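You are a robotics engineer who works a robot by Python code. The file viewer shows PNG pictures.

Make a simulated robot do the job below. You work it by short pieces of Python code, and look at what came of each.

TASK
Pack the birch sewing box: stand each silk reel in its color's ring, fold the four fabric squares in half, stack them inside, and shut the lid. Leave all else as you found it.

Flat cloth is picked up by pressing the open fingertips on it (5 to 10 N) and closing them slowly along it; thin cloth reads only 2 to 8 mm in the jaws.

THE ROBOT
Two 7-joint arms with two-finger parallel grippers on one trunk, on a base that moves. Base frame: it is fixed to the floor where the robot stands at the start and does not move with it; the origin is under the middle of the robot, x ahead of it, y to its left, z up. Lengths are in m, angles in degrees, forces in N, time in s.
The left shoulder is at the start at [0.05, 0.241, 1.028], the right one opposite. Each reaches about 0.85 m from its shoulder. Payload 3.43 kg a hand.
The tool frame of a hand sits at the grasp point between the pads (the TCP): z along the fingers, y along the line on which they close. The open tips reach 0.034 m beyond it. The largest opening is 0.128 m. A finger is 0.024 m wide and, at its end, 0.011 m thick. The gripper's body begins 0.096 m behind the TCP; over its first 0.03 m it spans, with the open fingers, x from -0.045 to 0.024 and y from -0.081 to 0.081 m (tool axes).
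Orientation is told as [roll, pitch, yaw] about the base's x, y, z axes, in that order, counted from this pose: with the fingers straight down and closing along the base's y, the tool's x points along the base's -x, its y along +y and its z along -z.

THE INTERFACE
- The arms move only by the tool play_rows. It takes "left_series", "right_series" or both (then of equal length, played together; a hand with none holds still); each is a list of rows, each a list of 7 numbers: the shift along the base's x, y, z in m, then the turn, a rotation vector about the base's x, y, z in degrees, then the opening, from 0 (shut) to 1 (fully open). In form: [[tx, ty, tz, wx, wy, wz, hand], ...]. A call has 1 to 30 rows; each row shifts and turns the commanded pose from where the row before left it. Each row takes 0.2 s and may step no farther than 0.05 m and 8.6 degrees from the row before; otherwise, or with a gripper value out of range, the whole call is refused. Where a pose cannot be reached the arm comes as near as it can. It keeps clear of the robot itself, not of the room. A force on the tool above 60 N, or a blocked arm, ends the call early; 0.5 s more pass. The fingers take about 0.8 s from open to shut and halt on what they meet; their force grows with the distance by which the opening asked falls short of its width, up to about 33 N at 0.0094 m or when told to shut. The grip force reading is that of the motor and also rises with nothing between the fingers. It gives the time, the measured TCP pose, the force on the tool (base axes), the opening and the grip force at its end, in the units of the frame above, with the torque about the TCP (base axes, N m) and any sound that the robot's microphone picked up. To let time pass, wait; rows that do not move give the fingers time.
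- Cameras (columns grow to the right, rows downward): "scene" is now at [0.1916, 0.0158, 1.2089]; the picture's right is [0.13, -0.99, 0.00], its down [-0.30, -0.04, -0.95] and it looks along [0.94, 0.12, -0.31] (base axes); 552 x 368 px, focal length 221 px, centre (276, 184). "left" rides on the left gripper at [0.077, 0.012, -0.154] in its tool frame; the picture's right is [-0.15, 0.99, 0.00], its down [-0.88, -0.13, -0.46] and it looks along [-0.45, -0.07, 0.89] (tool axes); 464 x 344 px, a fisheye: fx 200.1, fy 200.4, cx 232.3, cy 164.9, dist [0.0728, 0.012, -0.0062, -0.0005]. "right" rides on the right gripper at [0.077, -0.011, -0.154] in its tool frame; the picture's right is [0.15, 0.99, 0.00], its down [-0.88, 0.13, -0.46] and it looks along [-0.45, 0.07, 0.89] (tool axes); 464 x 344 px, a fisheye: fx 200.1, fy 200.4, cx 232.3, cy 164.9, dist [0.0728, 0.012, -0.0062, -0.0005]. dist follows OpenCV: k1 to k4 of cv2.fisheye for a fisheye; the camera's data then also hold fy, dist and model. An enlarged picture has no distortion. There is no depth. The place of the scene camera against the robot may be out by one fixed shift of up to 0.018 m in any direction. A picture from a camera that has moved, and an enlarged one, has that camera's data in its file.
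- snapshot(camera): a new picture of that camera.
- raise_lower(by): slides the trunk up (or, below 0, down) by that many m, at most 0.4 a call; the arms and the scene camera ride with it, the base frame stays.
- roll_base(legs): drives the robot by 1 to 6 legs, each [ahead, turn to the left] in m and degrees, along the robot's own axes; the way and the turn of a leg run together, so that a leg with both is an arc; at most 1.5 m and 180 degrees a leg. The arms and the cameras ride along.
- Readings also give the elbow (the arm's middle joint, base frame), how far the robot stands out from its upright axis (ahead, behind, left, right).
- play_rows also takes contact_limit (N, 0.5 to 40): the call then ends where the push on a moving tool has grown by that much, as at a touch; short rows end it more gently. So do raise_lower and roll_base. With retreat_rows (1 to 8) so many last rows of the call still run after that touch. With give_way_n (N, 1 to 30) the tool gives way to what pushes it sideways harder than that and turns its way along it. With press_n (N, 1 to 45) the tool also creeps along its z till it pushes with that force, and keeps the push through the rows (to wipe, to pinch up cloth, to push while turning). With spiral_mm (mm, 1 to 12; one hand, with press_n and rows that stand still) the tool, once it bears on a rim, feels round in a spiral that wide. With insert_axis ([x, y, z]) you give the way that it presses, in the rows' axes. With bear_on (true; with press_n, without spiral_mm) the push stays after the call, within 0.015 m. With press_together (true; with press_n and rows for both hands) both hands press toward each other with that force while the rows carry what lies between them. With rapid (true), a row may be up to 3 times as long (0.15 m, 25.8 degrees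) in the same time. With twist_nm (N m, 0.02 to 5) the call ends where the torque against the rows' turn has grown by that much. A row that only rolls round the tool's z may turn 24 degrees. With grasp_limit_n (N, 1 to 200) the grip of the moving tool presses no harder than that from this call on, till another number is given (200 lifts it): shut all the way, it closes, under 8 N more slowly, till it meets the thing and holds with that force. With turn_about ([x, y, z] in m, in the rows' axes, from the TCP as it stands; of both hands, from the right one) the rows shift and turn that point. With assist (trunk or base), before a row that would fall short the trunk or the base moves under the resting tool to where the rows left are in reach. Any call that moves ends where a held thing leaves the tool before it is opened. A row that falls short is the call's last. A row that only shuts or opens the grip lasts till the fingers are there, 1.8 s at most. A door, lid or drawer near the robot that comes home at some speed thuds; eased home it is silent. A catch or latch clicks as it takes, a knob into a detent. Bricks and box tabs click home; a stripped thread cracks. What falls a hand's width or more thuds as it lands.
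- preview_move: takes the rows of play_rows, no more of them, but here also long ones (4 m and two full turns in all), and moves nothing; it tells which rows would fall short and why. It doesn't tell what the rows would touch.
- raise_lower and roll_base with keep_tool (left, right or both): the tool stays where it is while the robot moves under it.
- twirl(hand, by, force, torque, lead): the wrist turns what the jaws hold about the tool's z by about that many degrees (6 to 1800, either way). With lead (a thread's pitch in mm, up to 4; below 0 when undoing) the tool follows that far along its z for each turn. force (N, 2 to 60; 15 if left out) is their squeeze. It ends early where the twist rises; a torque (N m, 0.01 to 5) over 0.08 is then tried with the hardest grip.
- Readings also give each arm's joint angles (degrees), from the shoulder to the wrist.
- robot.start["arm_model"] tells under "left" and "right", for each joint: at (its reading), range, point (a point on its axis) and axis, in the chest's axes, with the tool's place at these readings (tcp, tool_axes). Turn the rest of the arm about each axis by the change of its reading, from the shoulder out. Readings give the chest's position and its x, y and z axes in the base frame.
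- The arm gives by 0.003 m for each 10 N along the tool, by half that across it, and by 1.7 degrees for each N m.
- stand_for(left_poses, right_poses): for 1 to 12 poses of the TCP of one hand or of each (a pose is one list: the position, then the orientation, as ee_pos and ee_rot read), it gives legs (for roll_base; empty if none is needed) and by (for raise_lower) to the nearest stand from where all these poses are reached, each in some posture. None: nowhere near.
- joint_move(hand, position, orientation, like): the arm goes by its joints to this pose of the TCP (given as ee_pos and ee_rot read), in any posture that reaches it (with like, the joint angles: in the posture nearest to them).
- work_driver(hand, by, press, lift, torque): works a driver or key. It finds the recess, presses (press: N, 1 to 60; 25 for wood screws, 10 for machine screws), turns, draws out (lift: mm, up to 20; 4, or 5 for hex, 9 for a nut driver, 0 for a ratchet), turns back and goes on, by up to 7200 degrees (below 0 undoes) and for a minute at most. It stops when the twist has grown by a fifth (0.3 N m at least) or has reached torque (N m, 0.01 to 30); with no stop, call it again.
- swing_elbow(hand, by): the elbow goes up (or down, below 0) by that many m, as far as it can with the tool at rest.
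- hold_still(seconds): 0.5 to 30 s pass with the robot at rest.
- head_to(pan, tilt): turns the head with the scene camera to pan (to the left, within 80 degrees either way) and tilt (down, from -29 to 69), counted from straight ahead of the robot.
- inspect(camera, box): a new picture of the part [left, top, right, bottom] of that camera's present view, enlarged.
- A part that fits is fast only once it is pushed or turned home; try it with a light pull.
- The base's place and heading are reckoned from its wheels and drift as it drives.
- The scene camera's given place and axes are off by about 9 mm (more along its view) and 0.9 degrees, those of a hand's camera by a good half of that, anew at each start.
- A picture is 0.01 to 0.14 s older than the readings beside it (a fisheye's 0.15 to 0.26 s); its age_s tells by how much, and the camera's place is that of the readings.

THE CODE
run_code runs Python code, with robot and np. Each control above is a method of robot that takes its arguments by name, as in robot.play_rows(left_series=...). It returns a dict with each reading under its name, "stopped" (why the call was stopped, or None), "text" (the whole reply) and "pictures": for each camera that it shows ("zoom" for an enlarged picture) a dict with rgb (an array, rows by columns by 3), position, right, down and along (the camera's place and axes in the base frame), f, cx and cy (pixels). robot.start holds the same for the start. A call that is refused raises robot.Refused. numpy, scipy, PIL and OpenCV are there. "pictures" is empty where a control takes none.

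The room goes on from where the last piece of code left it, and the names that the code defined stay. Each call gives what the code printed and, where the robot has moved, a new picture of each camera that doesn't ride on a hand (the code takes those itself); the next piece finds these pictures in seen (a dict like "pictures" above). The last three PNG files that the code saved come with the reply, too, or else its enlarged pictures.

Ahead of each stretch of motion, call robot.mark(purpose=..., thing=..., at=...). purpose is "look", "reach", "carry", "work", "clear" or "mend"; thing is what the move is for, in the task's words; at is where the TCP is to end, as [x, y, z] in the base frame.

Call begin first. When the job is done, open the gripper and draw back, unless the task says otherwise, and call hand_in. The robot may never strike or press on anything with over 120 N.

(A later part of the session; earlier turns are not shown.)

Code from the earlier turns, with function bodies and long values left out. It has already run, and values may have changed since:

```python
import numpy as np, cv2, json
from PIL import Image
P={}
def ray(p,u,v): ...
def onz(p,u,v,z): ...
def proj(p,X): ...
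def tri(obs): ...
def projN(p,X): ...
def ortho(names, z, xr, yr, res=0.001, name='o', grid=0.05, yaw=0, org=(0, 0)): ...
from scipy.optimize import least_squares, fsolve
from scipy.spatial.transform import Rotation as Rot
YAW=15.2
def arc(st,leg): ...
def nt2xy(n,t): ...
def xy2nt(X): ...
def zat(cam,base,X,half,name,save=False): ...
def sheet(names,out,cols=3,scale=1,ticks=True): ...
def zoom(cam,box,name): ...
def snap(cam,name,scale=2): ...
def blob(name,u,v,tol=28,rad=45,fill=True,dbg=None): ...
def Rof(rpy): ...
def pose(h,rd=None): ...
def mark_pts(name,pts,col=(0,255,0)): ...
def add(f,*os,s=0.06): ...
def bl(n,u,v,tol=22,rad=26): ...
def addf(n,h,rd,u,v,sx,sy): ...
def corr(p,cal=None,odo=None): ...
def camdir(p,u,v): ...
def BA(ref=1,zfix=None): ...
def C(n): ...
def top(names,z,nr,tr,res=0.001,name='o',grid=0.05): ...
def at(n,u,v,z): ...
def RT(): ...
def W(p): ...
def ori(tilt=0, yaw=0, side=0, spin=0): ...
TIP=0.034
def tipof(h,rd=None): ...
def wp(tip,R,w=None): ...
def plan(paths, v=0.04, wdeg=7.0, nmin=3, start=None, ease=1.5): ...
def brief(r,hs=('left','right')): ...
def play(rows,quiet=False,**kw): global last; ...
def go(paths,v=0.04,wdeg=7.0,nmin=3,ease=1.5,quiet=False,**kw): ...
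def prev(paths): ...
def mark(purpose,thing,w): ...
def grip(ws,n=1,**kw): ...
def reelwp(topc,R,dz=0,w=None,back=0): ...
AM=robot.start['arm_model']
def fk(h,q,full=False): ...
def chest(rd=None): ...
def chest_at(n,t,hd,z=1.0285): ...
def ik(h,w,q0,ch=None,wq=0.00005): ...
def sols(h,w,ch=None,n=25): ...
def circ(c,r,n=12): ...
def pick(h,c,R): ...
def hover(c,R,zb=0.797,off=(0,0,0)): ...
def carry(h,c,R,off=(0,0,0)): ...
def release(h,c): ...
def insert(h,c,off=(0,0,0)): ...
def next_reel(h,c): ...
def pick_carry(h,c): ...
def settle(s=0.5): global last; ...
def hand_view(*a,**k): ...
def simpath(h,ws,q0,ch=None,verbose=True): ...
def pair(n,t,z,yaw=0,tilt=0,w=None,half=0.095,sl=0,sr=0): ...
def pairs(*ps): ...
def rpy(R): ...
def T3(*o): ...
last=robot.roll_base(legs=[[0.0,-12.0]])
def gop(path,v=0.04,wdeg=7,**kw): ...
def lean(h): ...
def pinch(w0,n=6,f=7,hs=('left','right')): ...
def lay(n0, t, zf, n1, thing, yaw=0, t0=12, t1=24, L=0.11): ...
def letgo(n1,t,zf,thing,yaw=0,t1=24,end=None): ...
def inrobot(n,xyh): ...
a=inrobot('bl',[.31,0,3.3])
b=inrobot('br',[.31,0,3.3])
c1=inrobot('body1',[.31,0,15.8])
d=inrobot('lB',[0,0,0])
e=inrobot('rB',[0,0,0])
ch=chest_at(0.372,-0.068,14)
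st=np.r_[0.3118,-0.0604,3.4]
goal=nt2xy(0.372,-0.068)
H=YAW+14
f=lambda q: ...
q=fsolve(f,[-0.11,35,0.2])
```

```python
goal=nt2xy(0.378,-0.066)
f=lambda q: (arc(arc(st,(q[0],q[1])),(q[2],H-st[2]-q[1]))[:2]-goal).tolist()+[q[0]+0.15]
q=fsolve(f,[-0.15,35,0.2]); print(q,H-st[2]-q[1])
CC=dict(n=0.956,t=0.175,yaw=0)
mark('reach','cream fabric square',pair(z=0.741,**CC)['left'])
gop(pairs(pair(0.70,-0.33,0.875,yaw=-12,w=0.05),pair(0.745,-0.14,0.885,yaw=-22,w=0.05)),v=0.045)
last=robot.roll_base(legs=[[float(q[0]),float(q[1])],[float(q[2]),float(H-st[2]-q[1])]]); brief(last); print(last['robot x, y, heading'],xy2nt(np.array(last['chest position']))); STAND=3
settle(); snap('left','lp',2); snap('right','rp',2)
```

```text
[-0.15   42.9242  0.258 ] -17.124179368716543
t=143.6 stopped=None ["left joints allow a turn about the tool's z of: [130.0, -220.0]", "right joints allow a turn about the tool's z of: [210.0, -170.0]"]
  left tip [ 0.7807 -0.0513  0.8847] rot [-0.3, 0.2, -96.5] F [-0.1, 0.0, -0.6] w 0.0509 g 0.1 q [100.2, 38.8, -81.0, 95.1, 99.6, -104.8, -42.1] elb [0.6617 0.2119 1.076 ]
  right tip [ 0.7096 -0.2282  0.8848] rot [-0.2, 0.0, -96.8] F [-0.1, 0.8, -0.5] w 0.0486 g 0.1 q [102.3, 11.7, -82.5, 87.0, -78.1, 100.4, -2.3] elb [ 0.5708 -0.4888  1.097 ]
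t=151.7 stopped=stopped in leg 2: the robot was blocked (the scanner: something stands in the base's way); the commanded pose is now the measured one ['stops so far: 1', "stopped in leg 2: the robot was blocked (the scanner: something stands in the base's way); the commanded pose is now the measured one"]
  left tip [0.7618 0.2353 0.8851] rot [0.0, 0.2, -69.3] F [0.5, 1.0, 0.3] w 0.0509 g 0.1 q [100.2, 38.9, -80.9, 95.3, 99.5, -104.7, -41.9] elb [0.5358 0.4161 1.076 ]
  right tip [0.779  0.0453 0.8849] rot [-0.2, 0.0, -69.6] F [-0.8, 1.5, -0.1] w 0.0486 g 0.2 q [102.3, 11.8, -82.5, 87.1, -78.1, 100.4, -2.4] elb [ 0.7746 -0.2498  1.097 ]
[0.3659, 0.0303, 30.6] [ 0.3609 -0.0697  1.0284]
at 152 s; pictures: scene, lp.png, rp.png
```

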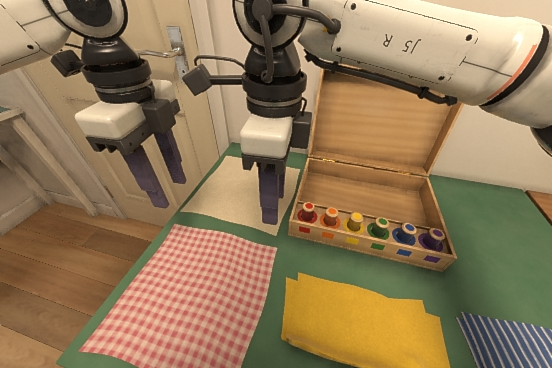

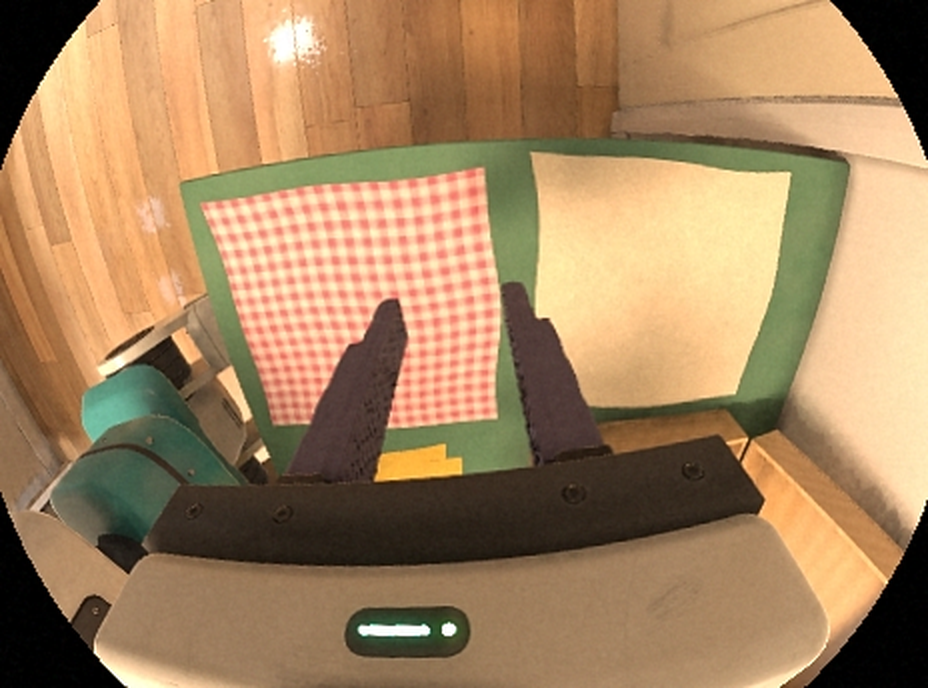

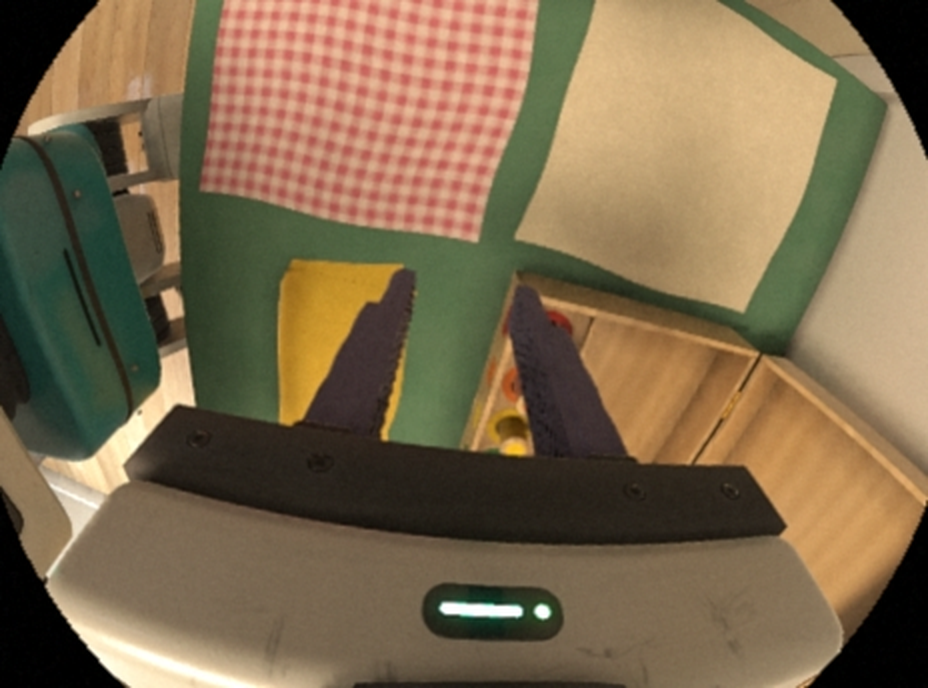

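```python
top(['lp'],0.7395,(0.50,1.14),(-0.02,0.36),0.0007,'o1',0.05); top(['rp'],0.7395,(0.50,1.14),(-0.02,0.36),0.0007,'o2',0.05)
zoom('scene',[60,130,340,368],'sp'); top(['sp'],0.7395,(0.50,1.14),(-0.02,0.36),0.0007,'o3',0.05)
for nm,(u,v) in dict(cr_fl=(530,152),cr_bl=(791,172),cr_br=(736,394),pk_fl=(201,203),pk_bl=(485,168),pk_br=(498,420),pk_fr=(271,423)).items(): print(nm,at('lp',u/2,v/2,0.7395))
for nm,(u,v) in dict(cr_fr=(516,239),cr_bl=(836,79),cr_br=(745,311),pk_br=(478,241),pk_fr=(200,190)).items(): print(nm,at('rp',u/2,v/2,0.7395))
prev(pairs(pair(0.956,0.175,0.741,half=0.09,sr=8)))
```

```text
cr_fl [0.8227 0.3057 0.7395]
cr_bl [1.0774 0.3015 0.7395]
cr_br [1.0772 0.0501 0.7395]
pk_fl [0.5304 0.2905 0.7395]
pk_bl [0.7864 0.2938 0.7395]
pk_br [0.7936 0.0399 0.7395]
pk_fr [0.534  0.0397 0.7395]
cr_fr [0.8231 0.0513 0.7395]
cr_bl [1.077  0.2975 0.7395]
cr_br [1.0782 0.0481 0.7395]
pk_br [0.7925 0.0416 0.7395]
pk_fr [0.5375 0.0372 0.7395]
left hand would fall short: row 1 (row 1: the arm is stretched; short by 0.009 m and 0.0 degrees; no clear posture reaches the last pose from here; it does with the base 0.1 m ahead and 0.0 to the left; it does with the tool turned by [4.0, -14.0, 0.0] degrees about the base axes; with assist the robot looks for a place from which the rows are in reach)
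at 152 s; pictures: scene, o2.png, sp.png, o3.png
```

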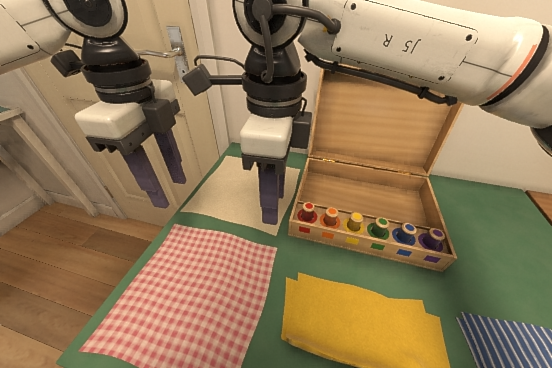

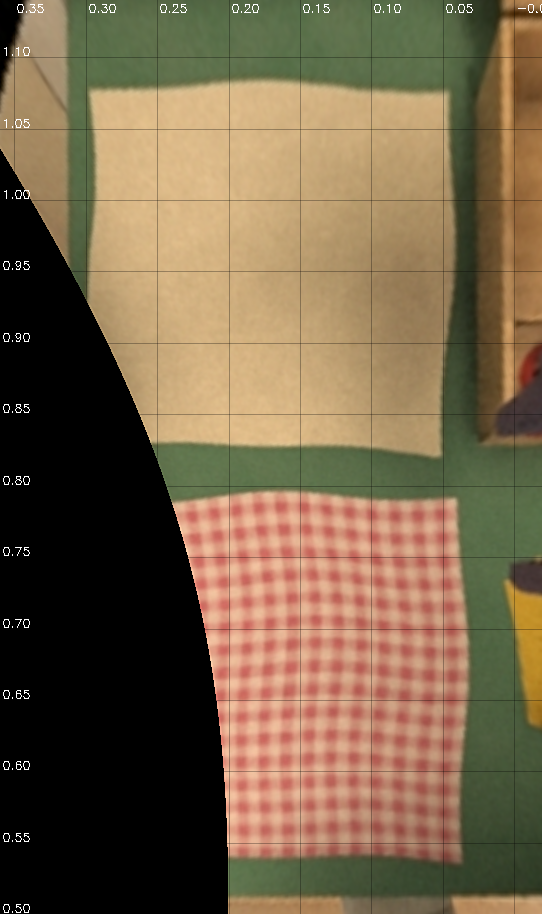

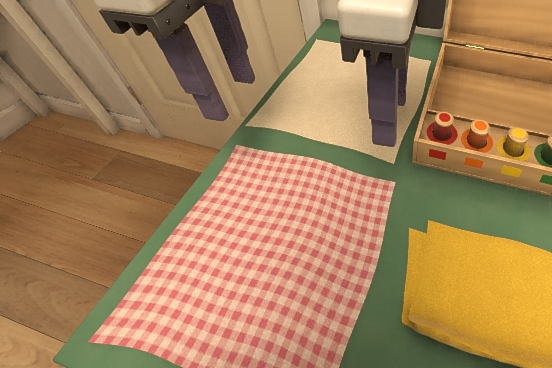

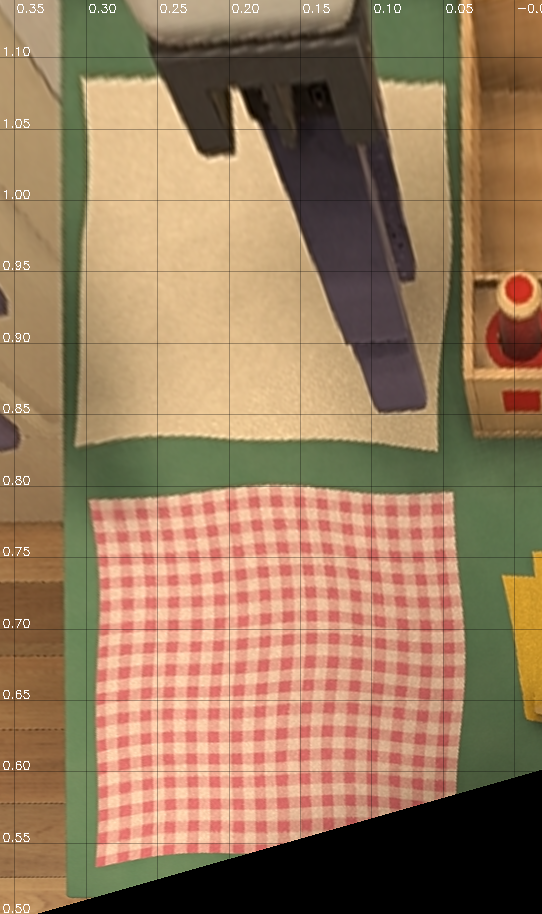

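```python
cp,cR=chest(); hd0=np.degrees(np.arctan2(cR[1,0],cR[0,0]))-YAW; print(hd0,xy2nt(cp))
def wristdist(h,w,ch):
    cp,cR=ch; return np.linalg.norm(w[0]-w[1][:,2]*(0.236+TIP)-(cp+cR@np.array(AM[h]['point'][1])))
for d in (0,-2,-3,-4,-5):
    ch=chest_at(*xy2nt(cp)[:2],hd0+d)
    print(d,'L %.4f'%wristdist('left',pair(0.953,0.168,0.741,half=0.09)['left'],ch),['R%d %.4f'%(s,wristdist('right',pair(0.953,0.168,0.741,half=0.09,sr=s)['right'],ch)) for s in (0,4,8,12)])
print('old L %.4f'%wristdist('left',pair(0.956,0.175,0.741,half=0.09)['left'],chest()))
for n in (0.945,0.94): prev({'left':[pair(n,0.168,0.741,half=0.09)['left']]})
prev({'right':[pair(0.953,0.168,0.741,half=0.09)['right']]})
```

```text
15.689081048856075 [ 0.3609 -0.0697  1.0284]
0 L 0.6150 ['R0 0.6031', 'R4 0.5918', 'R8 0.5811', 'R12 0.5709']
-2 L 0.6064 ['R0 0.6115', 'R4 0.6003', 'R8 0.5896', 'R12 0.5795']
-3 L 0.6021 ['R0 0.6157', 'R4 0.6045', 'R8 0.5938', 'R12 0.5837']
-4 L 0.5979 ['R0 0.6199', 'R4 0.6087', 'R8 0.5981', 'R12 0.5880']
-5 L 0.5936 ['R0 0.6241', 'R4 0.6129', 'R8 0.6023', 'R12 0.5922']
old L 0.6189
every row is in reach
every row is in reach
every row is in reach
at 152 s; pictures: scene
```

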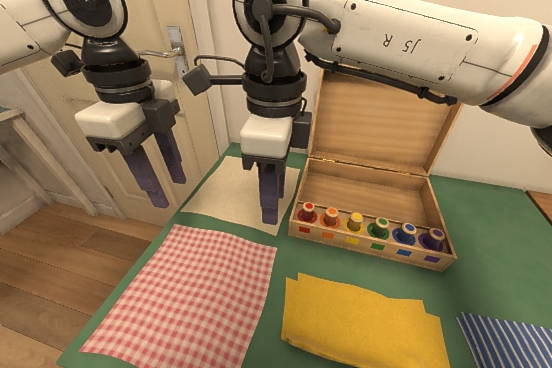

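```python
last=robot.roll_base(legs=[[0.0,-2.6]]); brief(last,[]); print(last['robot x, y, heading'],xy2nt(np.array(last['chest position'])))
for s in (0,4,8): print(s,wristdist('left',pair(0.953,0.17,0.741,half=0.09)['left'],chest()),wristdist('right',pair(0.953,0.17,0.741,half=0.09,sr=s)['right'],chest()))
CC=dict(n=0.953,t=0.17,yaw=-0.5,half=0.09,sr=5)
gop(pairs(pair(0.90,0.168,0.82,half=0.09,sr=4,w=0.05),pair(z=0.767,w=0.05,**CC)))
settle(); snap('left','lp',2); snap('right','rp',2); top(['lp'],0.7395,(0.78,1.14),(0.0,0.36),0.0006,'o1',0.05); top(['rp'],0.7395,(0.78,1.14),(0.0,0.36),0.0006,'o2',0.05);
```

```text
t=153.1 stopped=None ['stops so far: 1']
[0.3653, 0.0263, 28.2] [ 0.3608 -0.0694  1.0284]
0 0.6040465308328863 0.615200114205632
4 0.6040465308328863 0.6039866777771676
8 0.6040465308328863 0.5932549208878248
t=155.2 stopped=None ["left joints allow a turn about the tool's z of: [80.0, -250.0]", "right joints allow a turn about the tool's z of: [210.0, -130.0]", 'stops so far: 1']
  left tip [0.9534 0.2601 0.7668] rot [-0.1, -0.2, -75.4] F [0.1, -0.6, 0.0] w 0.0509 g 0.0 q [89.7, 6.8, -84.7, 24.2, 85.3, -91.9, -86.4] elb [0.6528 0.263  1.029 ]
  right tip [0.9525 0.08   0.7669] rot [0.0, 4.8, -75.4] F [-0.7, 1.7, -1.6] w 0.0486 g 0.0 q [90.4, -8.6, -88.6, 28.4, -87.9, 87.3, -39.4] elb [ 0.7451 -0.16    1.031 ]
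at 156 s; pictures: scene, rp.png, o1.png, o2.png
```

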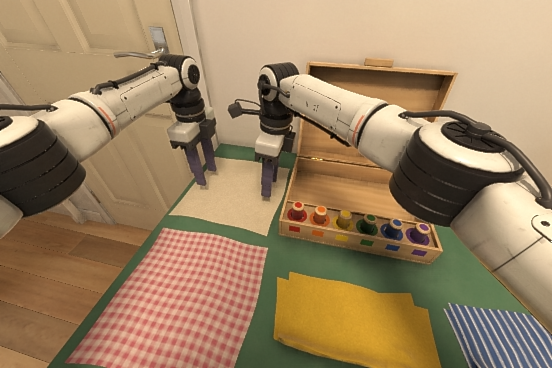

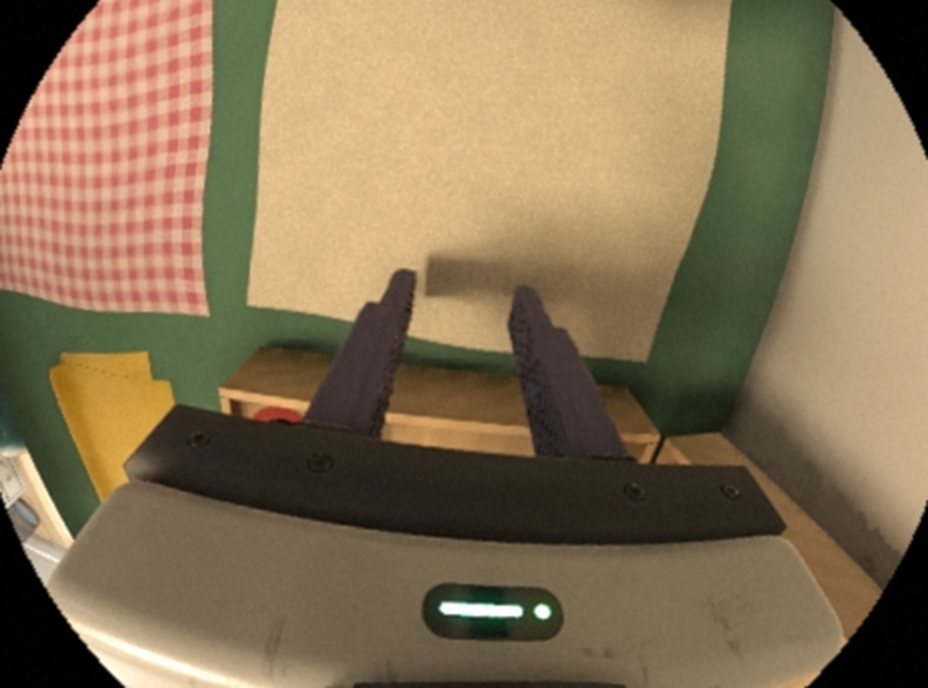

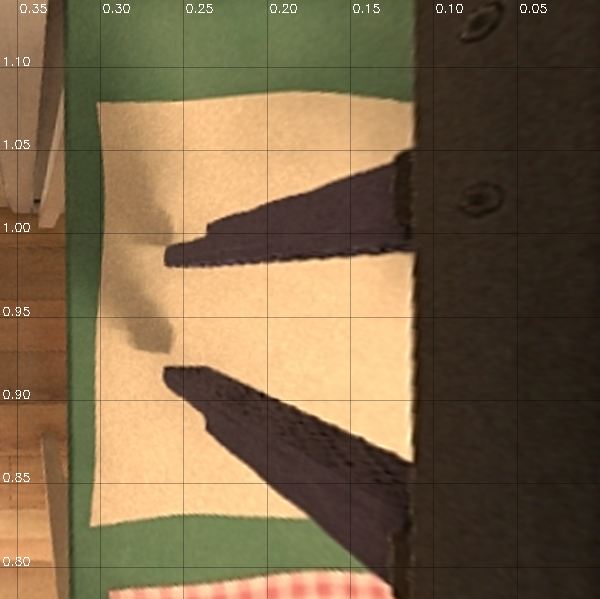

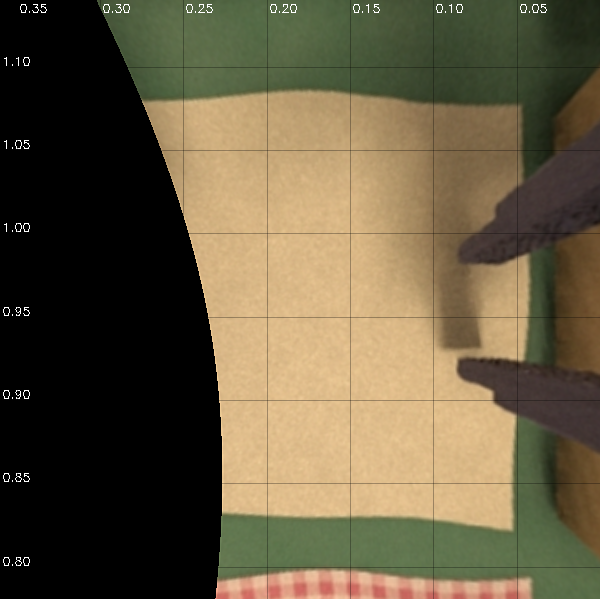

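```python
CC=dict(n=0.952,t=0.172,yaw=-0.6,half=0.09,sr=5); TH='cream fabric square'
gop(pairs(pair(z=0.7432,w=0.05,**CC)),v=0.012); print(lean('left'),lean('right'))
mark('work',TH,pair(z=0.741,**CC)['left'])
pinch(0.05,n=7); print(lean('left'),lean('right'))
snap('left','lp',2); snap('right','rp',2); top(['lp'],0.7395,(0.78,1.14),(0.0,0.36),0.0006,'o1',0.05); top(['rp'],0.7395,(0.78,1.14),(0.0,0.36),0.0006,'o2',0.05);
```

```text
t=156.9 stopped=None ["left joints allow a turn about the tool's z of: [80.0, -250.0]", "right joints allow a turn about the tool's z of: [210.0, -130.0]", 'stops so far: 1']
  left tip [0.9532 0.2613 0.7427] rot [0.0, -0.2, -75.4] F [-1.2, 0.0, 0.6] w 0.0509 g 0.0 q [87.3, 7.2, -84.5, 24.7, 84.4, -89.7, -86.2] elb [0.6524 0.2652 1.016 ]
  right tip [0.9506 0.0813 0.7431] rot [-0.1, 5.3, -75.3] F [-0.7, 1.3, -0.8] w 0.0486 g 0.1 q [88.1, -7.9, -89.2, 30.0, -88.5, 84.9, -38.7] elb [ 0.7463 -0.1634  1.019 ]
[-0.  -0.2] [-0.05  5.29]
t=159.4 stopped=None ["left joints allow a turn about the tool's z of: [80.0, -260.0]", "right joints allow a turn about the tool's z of: [210.0, -130.0]", 'stops so far: 1']
  left tip [0.9522 0.2607 0.7408] rot [-0.1, 0.3, -75.5] F [-2.6, -0.2, 6.6] w 0.0019 g 18.3 q [87.1, 6.7, -84.6, 24.4, 83.9, -89.7, -86.2] elb [0.6528 0.263  1.015 ]
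  right tip [0.9505 0.0826 0.7422] rot [0.3, 5.4, -75.4] F [-0.6, 2.0, 6.8] w 0.0019 g 20.9 q [87.9, -7.9, -89.3, 30.2, -88.7, 84.3, -38.4] elb [ 0.7463 -0.1634  1.018 ]
[-0.1  0.3] [0.36 5.39]
at 160 s; pictures: scene, rp.png, o1.png, o2.png
```

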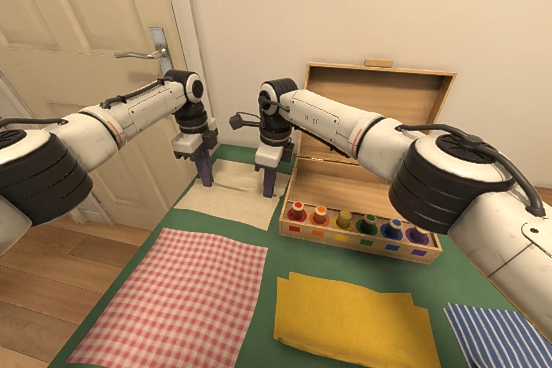

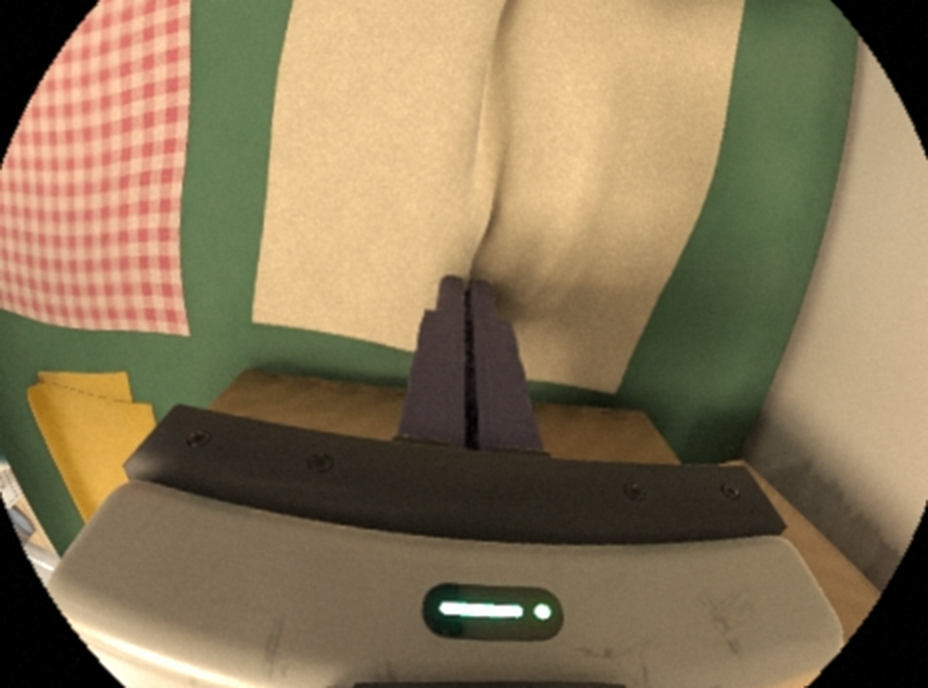

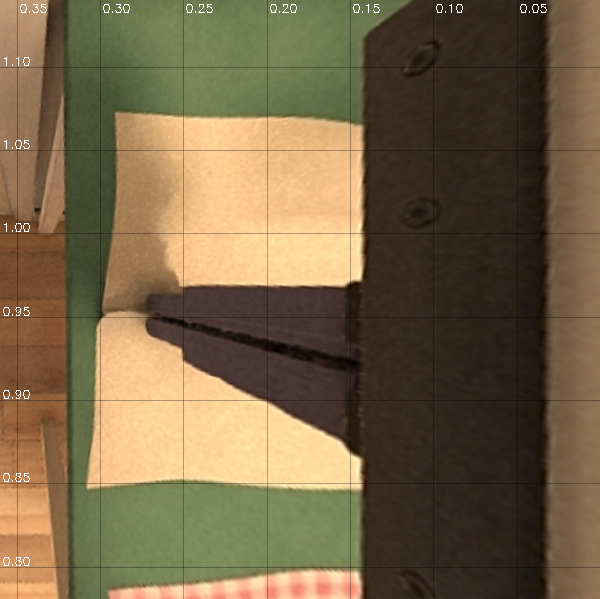

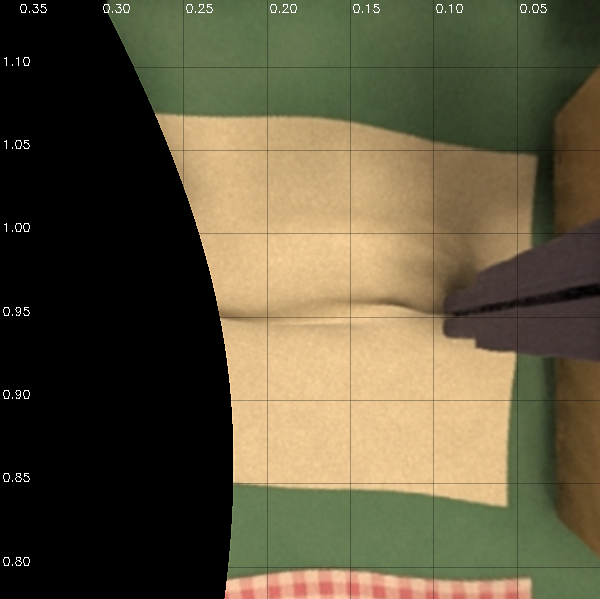

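```python
KW=dict(half=0.0895,sr=5); tt=0.172
def lay(n0,t,zf,n1,thing,yaw=0,t0=12,t1=24,L=0.11,purpose='work'):
    k=lambda a: t0+(t1-t0)*a
    path=pairs(pair(n0+0.008,t,zf+L+0.012,yaw,k(0),**KW),pair(n0-0.022,t,zf+L-0.013,yaw,k(.2),**KW),pair(n1+0.055,t,zf+0.056,yaw,k(.5),**KW),pair(n1+0.02,t,zf+0.023,yaw,k(.85),**KW),pair(n1,t,zf+0.012,yaw,k(1),**KW))
    mark(purpose,thing,path['right'][-1]); return gop(path,v=0.018)
def letgo(n1,t,zf,thing,yaw=0,t1=24,end=None):
    end=end or pair(n1-0.012,t,zf+0.09,yaw,5,w=0.05,**KW)
    mark('clear',thing,end['right'])
    gop(pairs(pair(n1-0.002,t,zf+0.015,yaw,t1,w=0.02,**KW)),nmin=3,quiet=True)
    return gop(pairs(pair(n1-0.018,t,zf+0.017,yaw,t1-3,w=0.024,**KW),pair(n1-0.025,t,zf+0.036,yaw,t1-9,w=0.03,**KW),end),v=0.02)
mark('work',TH,pair(0.85,tt,0.751,tilt=24,**KW)['right'])
gop(pairs(pair(0.95,tt,0.80,tilt=3,**KW),pair(0.96,tt,0.85,tilt=9,**KW),pair(0.98,tt,0.882,tilt=14,**KW)),v=0.022)
settle(); snap('left','lp',2); zoom('scene',[140,110,320,230],'sp')
```

```text
t=161.9 stopped=None ["left joints allow a turn about the tool's z of: [90.0, -250.0]", "right joints allow a turn about the tool's z of: [200.0, -140.0]", 'stops so far: 1']
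  left tip [0.9806 0.2622 0.8787] rot [14.0, -0.4, -74.7] F [0.3, -1.7, -0.2] w 0.0019 g 18.5 q [97.6, 17.8, -80.2, 45.3, 83.5, -90.1, -75.6] elb [0.6285 0.3185 1.071 ]
  right tip [0.9803 0.0826 0.8771] rot [13.4, 4.8, -74.6] F [-0.5, 1.4, -1.0] w 0.0019 g 21.0 q [101.6, -4.4, -88.8, 40.5, -91.6, 87.9, -31.5] elb [ 0.7473 -0.1823  1.09  ]
at 163 s; pictures: scene, lp.png, sp.png
```

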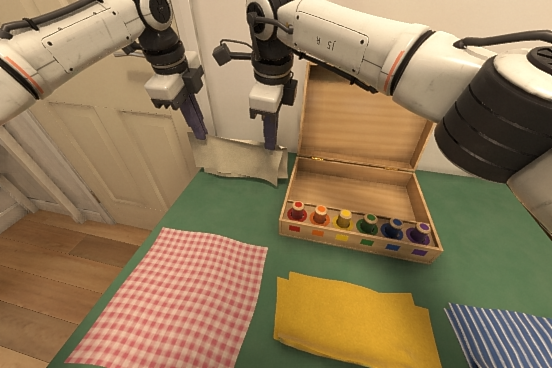

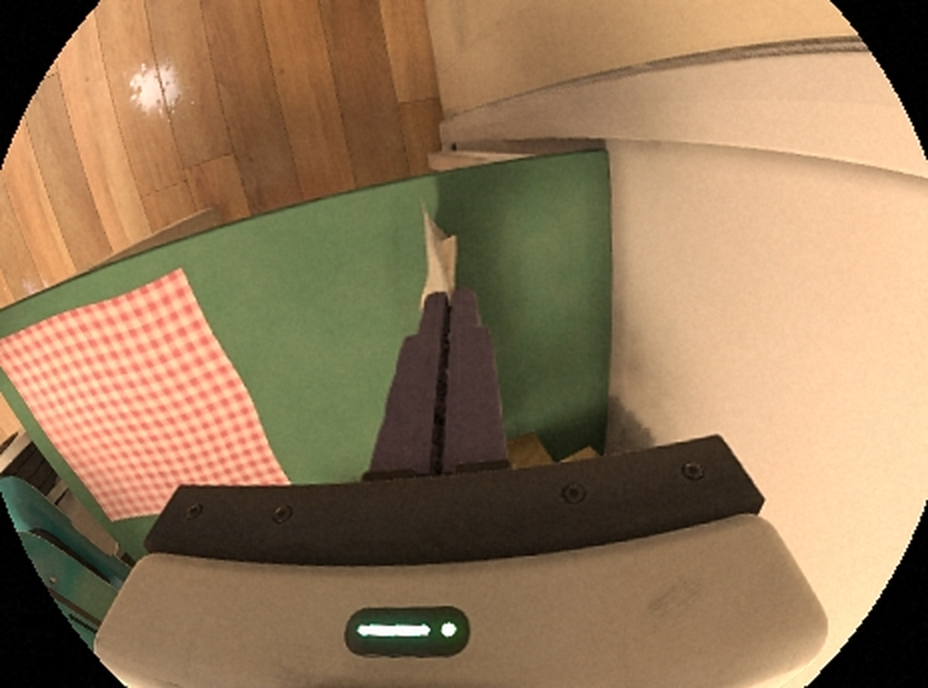

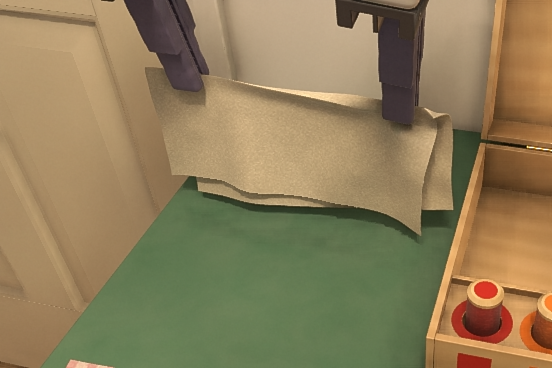

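```python
tt=0.171
lay(0.968,tt,0.739,0.848,TH,t0=14,L=0.115)
letgo(0.848,tt,0.739,TH,end=pair(0.79,0.166,0.81,0,4,w=0.05))
settle(); snap('left','lp',2); snap('right','rp',2); top(['lp'],0.7405,(0.50,1.0),(0.0,0.36),0.0006,'o1',0.05); top(['rp'],0.7405,(0.5,1.0),(0.0,0.36),0.0006,'o2',0.05);
```

```text
t=165.9 stopped=None ["left joints allow a turn about the tool's z of: [130.0, -260.0]", "right joints allow a turn about the tool's z of: [190.0, -190.0]", 'stops so far: 1']
  left tip [0.8484 0.2609 0.7502] rot [24.0, 0.0, -74.6] F [0.1, -0.4, 0.2] w 0.0019 g 19.0 q [80.8, 51.6, -84.1, 107.3, 67.5, -73.0, -45.0] elb [0.503  0.4478 0.997 ]
  right tip [0.8478 0.0814 0.7512] rot [24.0, 5.0, -74.9] F [-1.0, 1.5, 0.2] w 0.0019 g 21.4 q [94.4, 5.8, -100.3, 93.3, -111.1, 80.3, 15.3] elb [ 0.7684 -0.2347  1.048 ]
t=168.9 stopped=None ["left joints allow a turn about the tool's z of: [120.0, -220.0]", "right joints allow a turn about the tool's z of: [170.0, -170.0]", 'stops so far: 1']
  left tip [0.7898 0.2612 0.8097] rot [4.0, 0.0, -74.8] F [-0.2, 0.2, -0.1] w 0.0502 g 0.1 q [90.4, 46.5, -81.6, 98.9, 89.0, -95.4, -50.9] elb [0.5292 0.4334 1.034 ]
  right tip [0.7894 0.071  0.8106] rot [3.6, -0.2, -74.8] F [-0.3, 1.5, -1.4] w 0.0507 g 0.1 q [97.1, 4.7, -89.5, 83.9, -86.7, 92.1, 2.3] elb [ 0.7658 -0.2288  1.068 ]
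at 169 s; pictures: scene, rp.png, o1.png, o2.png
```

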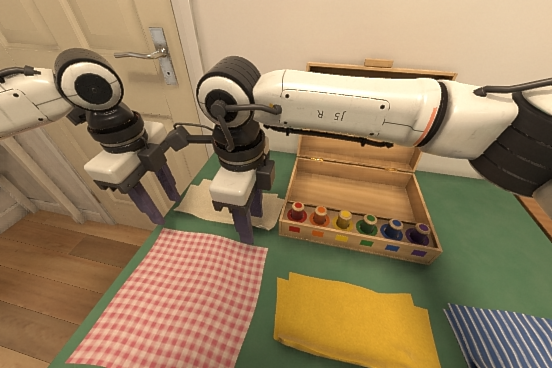

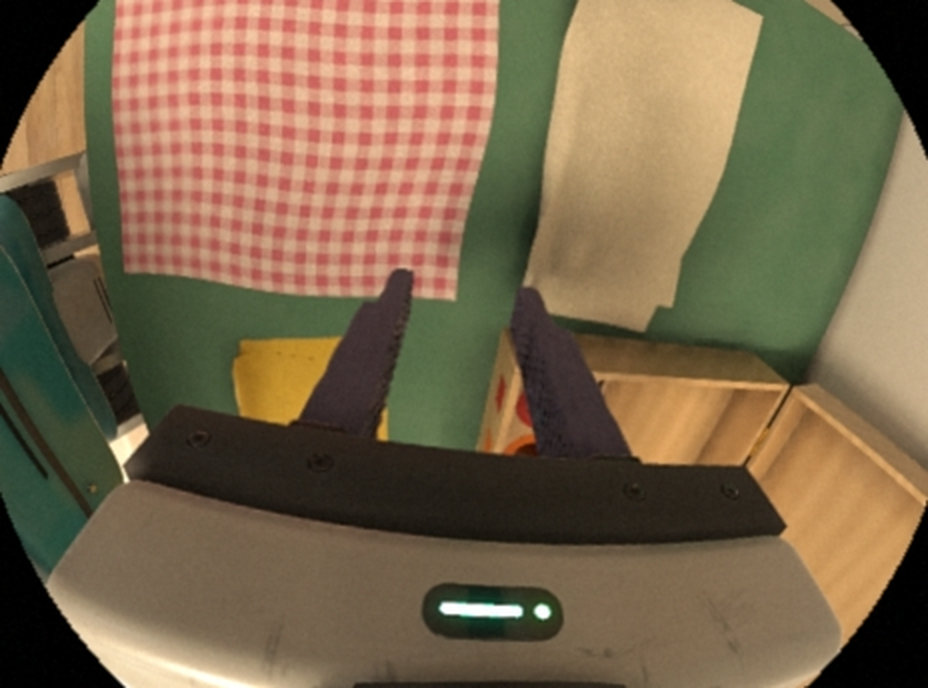

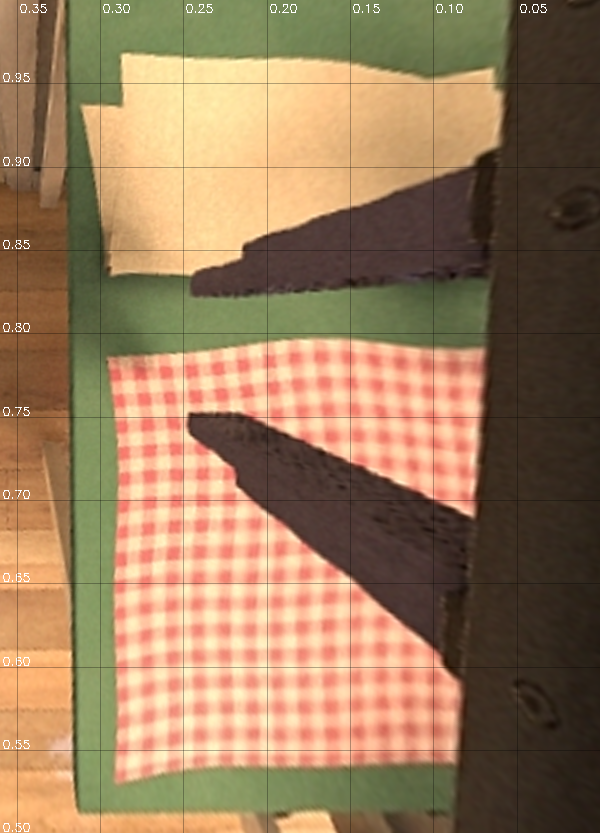

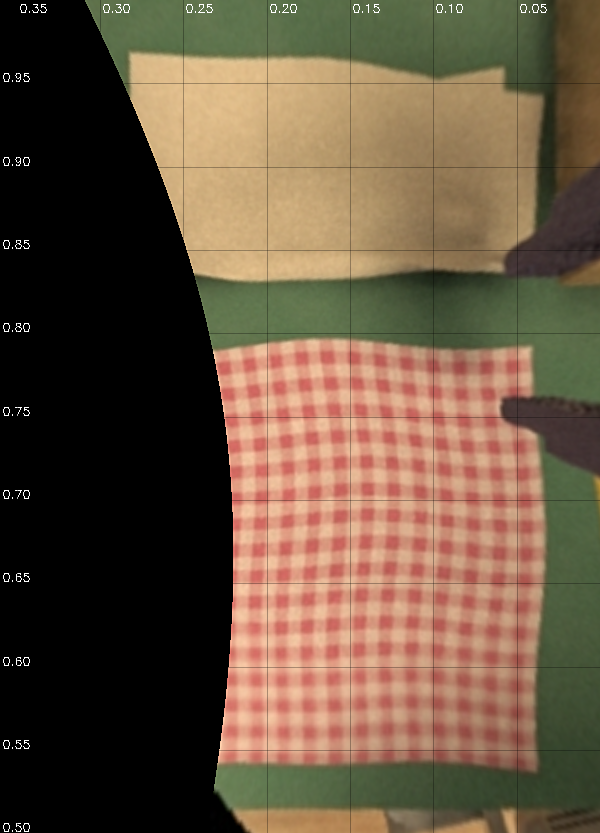

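```python
KW=dict(half=0.095); CP=dict(n=0.664,t=0.164,yaw=-2.0); TH='pink checked fabric square'
mark('reach',TH,pair(z=0.741,**CP)['left'])
gop(pairs(pair(0.685,0.164,0.795,yaw=-2,w=0.05),pair(z=0.765,w=0.05,**CP)),quiet=True)
gop(pairs(pair(z=0.7425,w=0.05,**CP)),v=0.012); print(lean('left'),lean('right'))
mark('work',TH,pair(z=0.741,**CP)['left'])
pinch(0.05,n=7); print(lean('left'),lean('right'))
snap('left','lp',2); snap('right','rp',2); top(['lp'],0.7395,(0.5,0.85),(0.0,0.36),0.0006,'o1',0.05); top(['rp'],0.7395,(0.5,0.85),(0.0,0.36),0.0006,'o2',0.05);
```

```text
t=172.2 stopped=None ["left joints allow a turn about the tool's z of: [120.0, -210.0]", "right joints allow a turn about the tool's z of: [140.0, -190.0]", 'stops so far: 1']
  left tip [0.6683 0.2595 0.7426] rot [-0.3, 0.0, -77.0] F [-0.7, -0.2, -0.2] w 0.0502 g 0.1 q [82.9, 61.6, -85.0, 123.1, 86.7, -90.9, -44.0] elb [0.4552 0.4701 1.01  ]
  right tip [0.6611 0.069  0.7426] rot [0.1, 0.1, -77.1] F [-0.3, -0.4, 0.6] w 0.0507 g 0.1 q [91.0, 1.8, -93.8, 102.8, -90.0, 86.1, 26.3] elb [ 0.7639 -0.2127  1.033 ]
[-0.3   0.01] [0.1 0.1]
t=180.8 stopped=None ["left joints allow a turn about the tool's z of: [120.0, -210.0]", "right joints allow a turn about the tool's z of: [140.0, -190.0]", 'stops so far: 1']
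  left tip [0.6686 0.2588 0.741 ] rot [-0.1, -0.1, -77.0] F [0.0, -1.7, 7.3] w 0.0023 g 4.0 q [82.4, 61.6, -84.9, 123.0, 86.3, -90.6, -44.0] elb [0.4552 0.4701 1.009 ]
  right tip [0.6601 0.0696 0.741 ] rot [0.0, 0.2, -77.1] F [-1.6, -1.6, 8.8] w 0.0084 g 4.2 q [90.7, 1.7, -93.9, 102.6, -90.2, 85.9, 26.3] elb [ 0.7639 -0.2127  1.031 ]
[-0.1 -0.1] [0.01 0.2 ]
at 181 s; pictures: scene, rp.png, o1.png, o2.png
```

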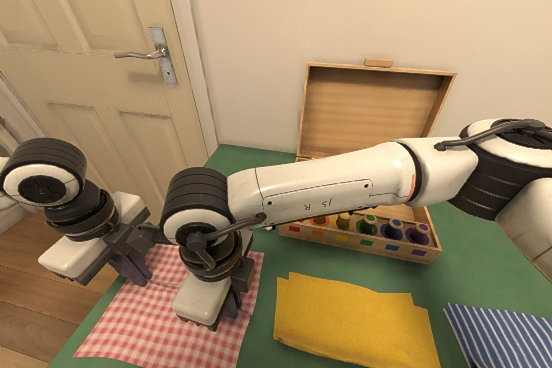

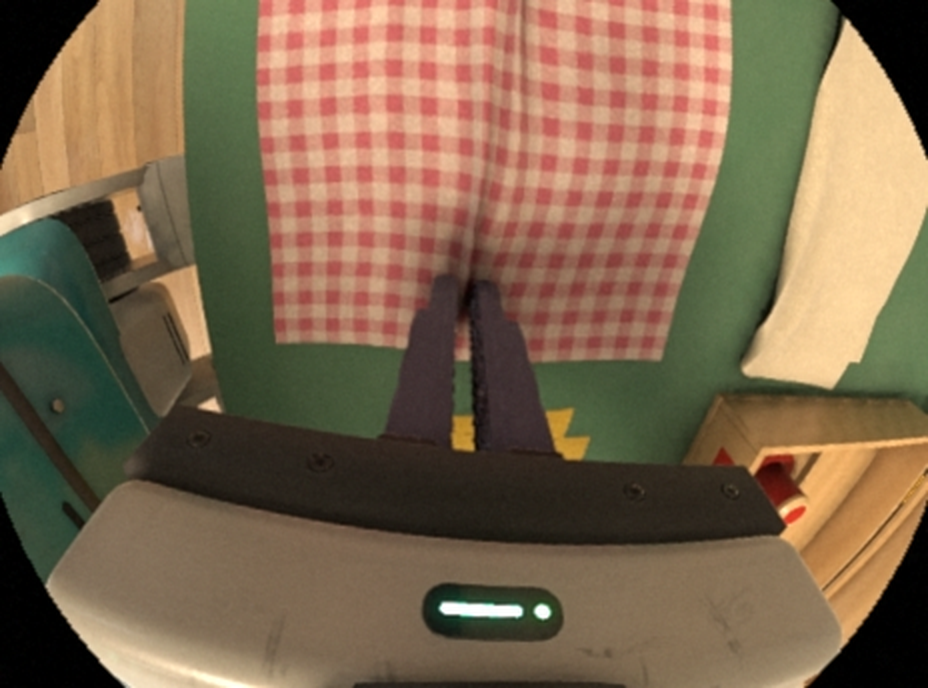

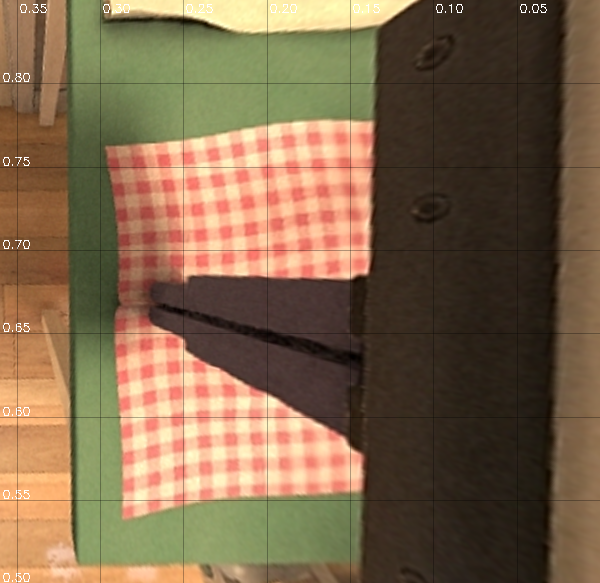

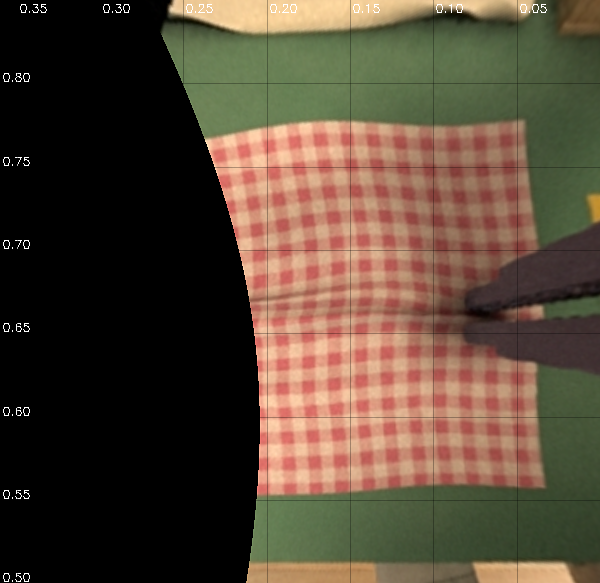

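```python
Rp=ori(0,-2,0,-90)
def two(nl,nr,z,wl=None,wr=None,tl=0.259,tr=0.0695,R=None): 
    R=Rp if R is None else R
    return {'left':wp([nl,tl,z],R,wl),'right':wp([nr,tr,z],R,wr)}
mark('mend',TH,two(0.672,0.655,0.741)['left'])
gop(pairs(two(0.6686,0.6601,0.7425,0.012,0.013)),nmin=2,quiet=True)
gop(pairs(two(0.6675,0.6605,0.7455,0.014,0.015),two(0.656,0.6685,0.7455,0.038,0.031)),v=0.005,nmin=4)
settle(); snap('left','lp',2); snap('right','rp',2); top(['lp'],0.7395,(0.5,0.85),(0.0,0.36),0.0006,'o1',0.05); top(['rp'],0.7395,(0.5,0.85),(0.0,0.36),0.0006,'o2',0.05);
```

```text
t=183.6 stopped=None ["left joints allow a turn about the tool's z of: [130.0, -210.0]", "right joints allow a turn about the tool's z of: [160.0, -190.0]", 'stops so far: 1']
  left tip [0.6549 0.2592 0.7438] rot [-0.2, 0.0, -76.7] F [1.0, -0.8, 1.0] w 0.0376 g 0.1 q [82.4, 63.6, -84.4, 126.1, 86.7, -91.1, -42.6] elb [0.4446 0.473  1.01  ]
  right tip [0.6694 0.0696 0.7442] rot [-0.1, -0.2, -76.9] F [-1.0, 0.2, -0.5] w 0.0315 g 0.0 q [91.1, 2.0, -93.6, 101.2, -89.5, 86.5, 24.3] elb [ 0.7646 -0.214   1.033 ]
at 184 s; pictures: scene, rp.png, o1.png, o2.png
```

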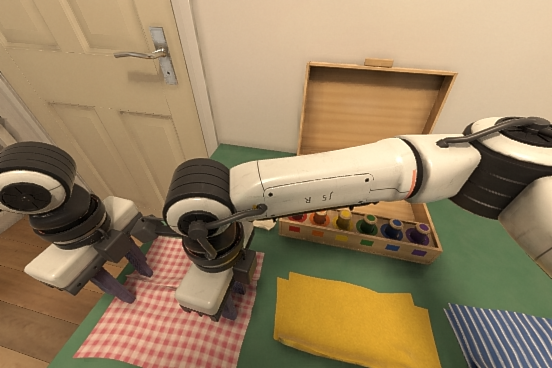

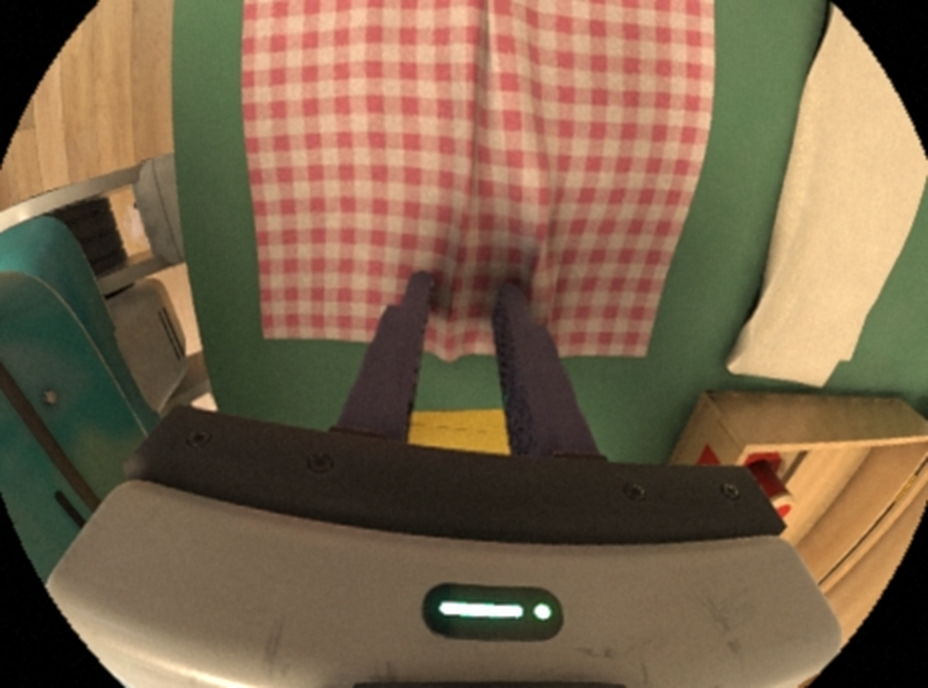

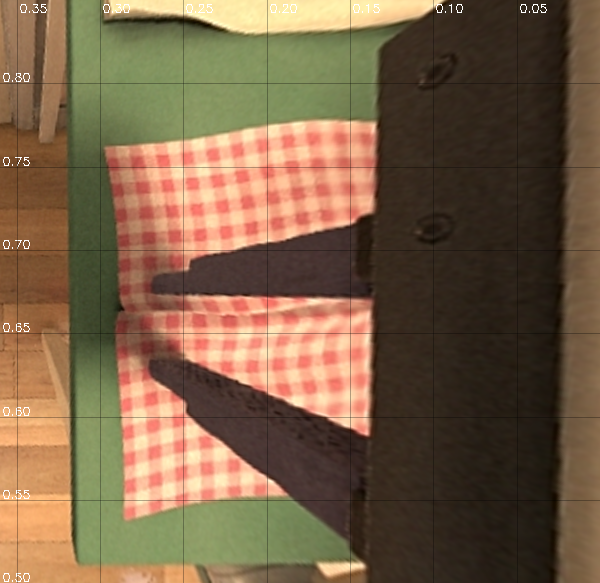

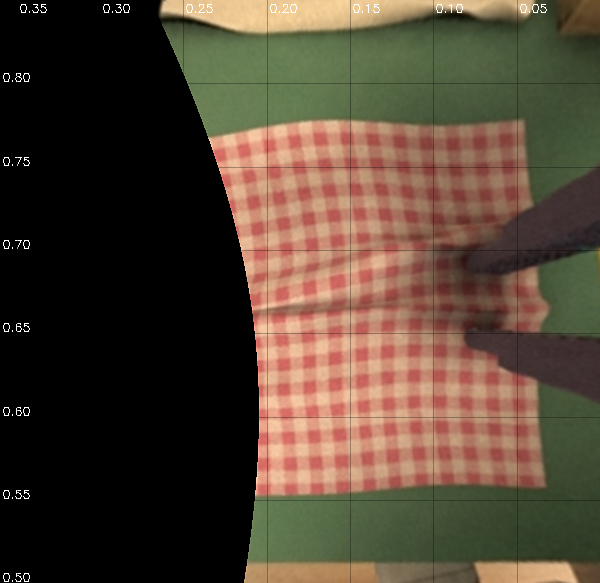

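```python
def pinch2(spec,n=5,f=8,pre=3):
    # spec: hand -> (opening now, shift along n while closing)
    rows={}
    for h,(w0,dn) in spec.items():
        rows[h]=[[0,0,0,0,0,0,w0/0.128]]*pre+[list(W([dn/n,0,0]))+[0,0,0,w/0.128] for w in np.linspace(w0,0,n+1)[1:]]+[[0,0,0,0,0,0,0]]
    return play(rows,press_n=f)
pinch2({'left':(0.038,0.013),'right':(0.031,-0.010)}); print(lean('left'),lean('right'))
snap('left','lp',2); snap('right','rp',2); top(['lp'],0.7395,(0.5,0.85),(0.0,0.36),0.0006,'o1',0.05); top(['rp'],0.7395,(0.5,0.85),(0.0,0.36),0.0006,'o2',0.05);
```

```text
t=186.2 stopped=None ["left joints allow a turn about the tool's z of: [130.0, -210.0]", "right joints allow a turn about the tool's z of: [140.0, -190.0]", 'stops so far: 1']
  left tip [0.6653 0.2588 0.741 ] rot [-0.4, 0.2, -76.8] F [-5.4, -1.7, 8.5] w 0.0025 g 14.7 q [82.0, 61.6, -84.5, 123.5, 86.2, -91.3, -43.4] elb [0.4552 0.4701 1.008 ]
  right tip [0.6597 0.0698 0.7409] rot [0.2, -0.1, -76.9] F [2.8, -1.2, 8.7] w 0.0021 g 12.9 q [90.7, 1.3, -94.0, 102.3, -90.1, 86.2, 26.2] elb [ 0.7635 -0.2105  1.031 ]
[-0.39  0.21] [ 0.2  -0.11]
at 186 s; pictures: scene, rp.png, o1.png, o2.png
```

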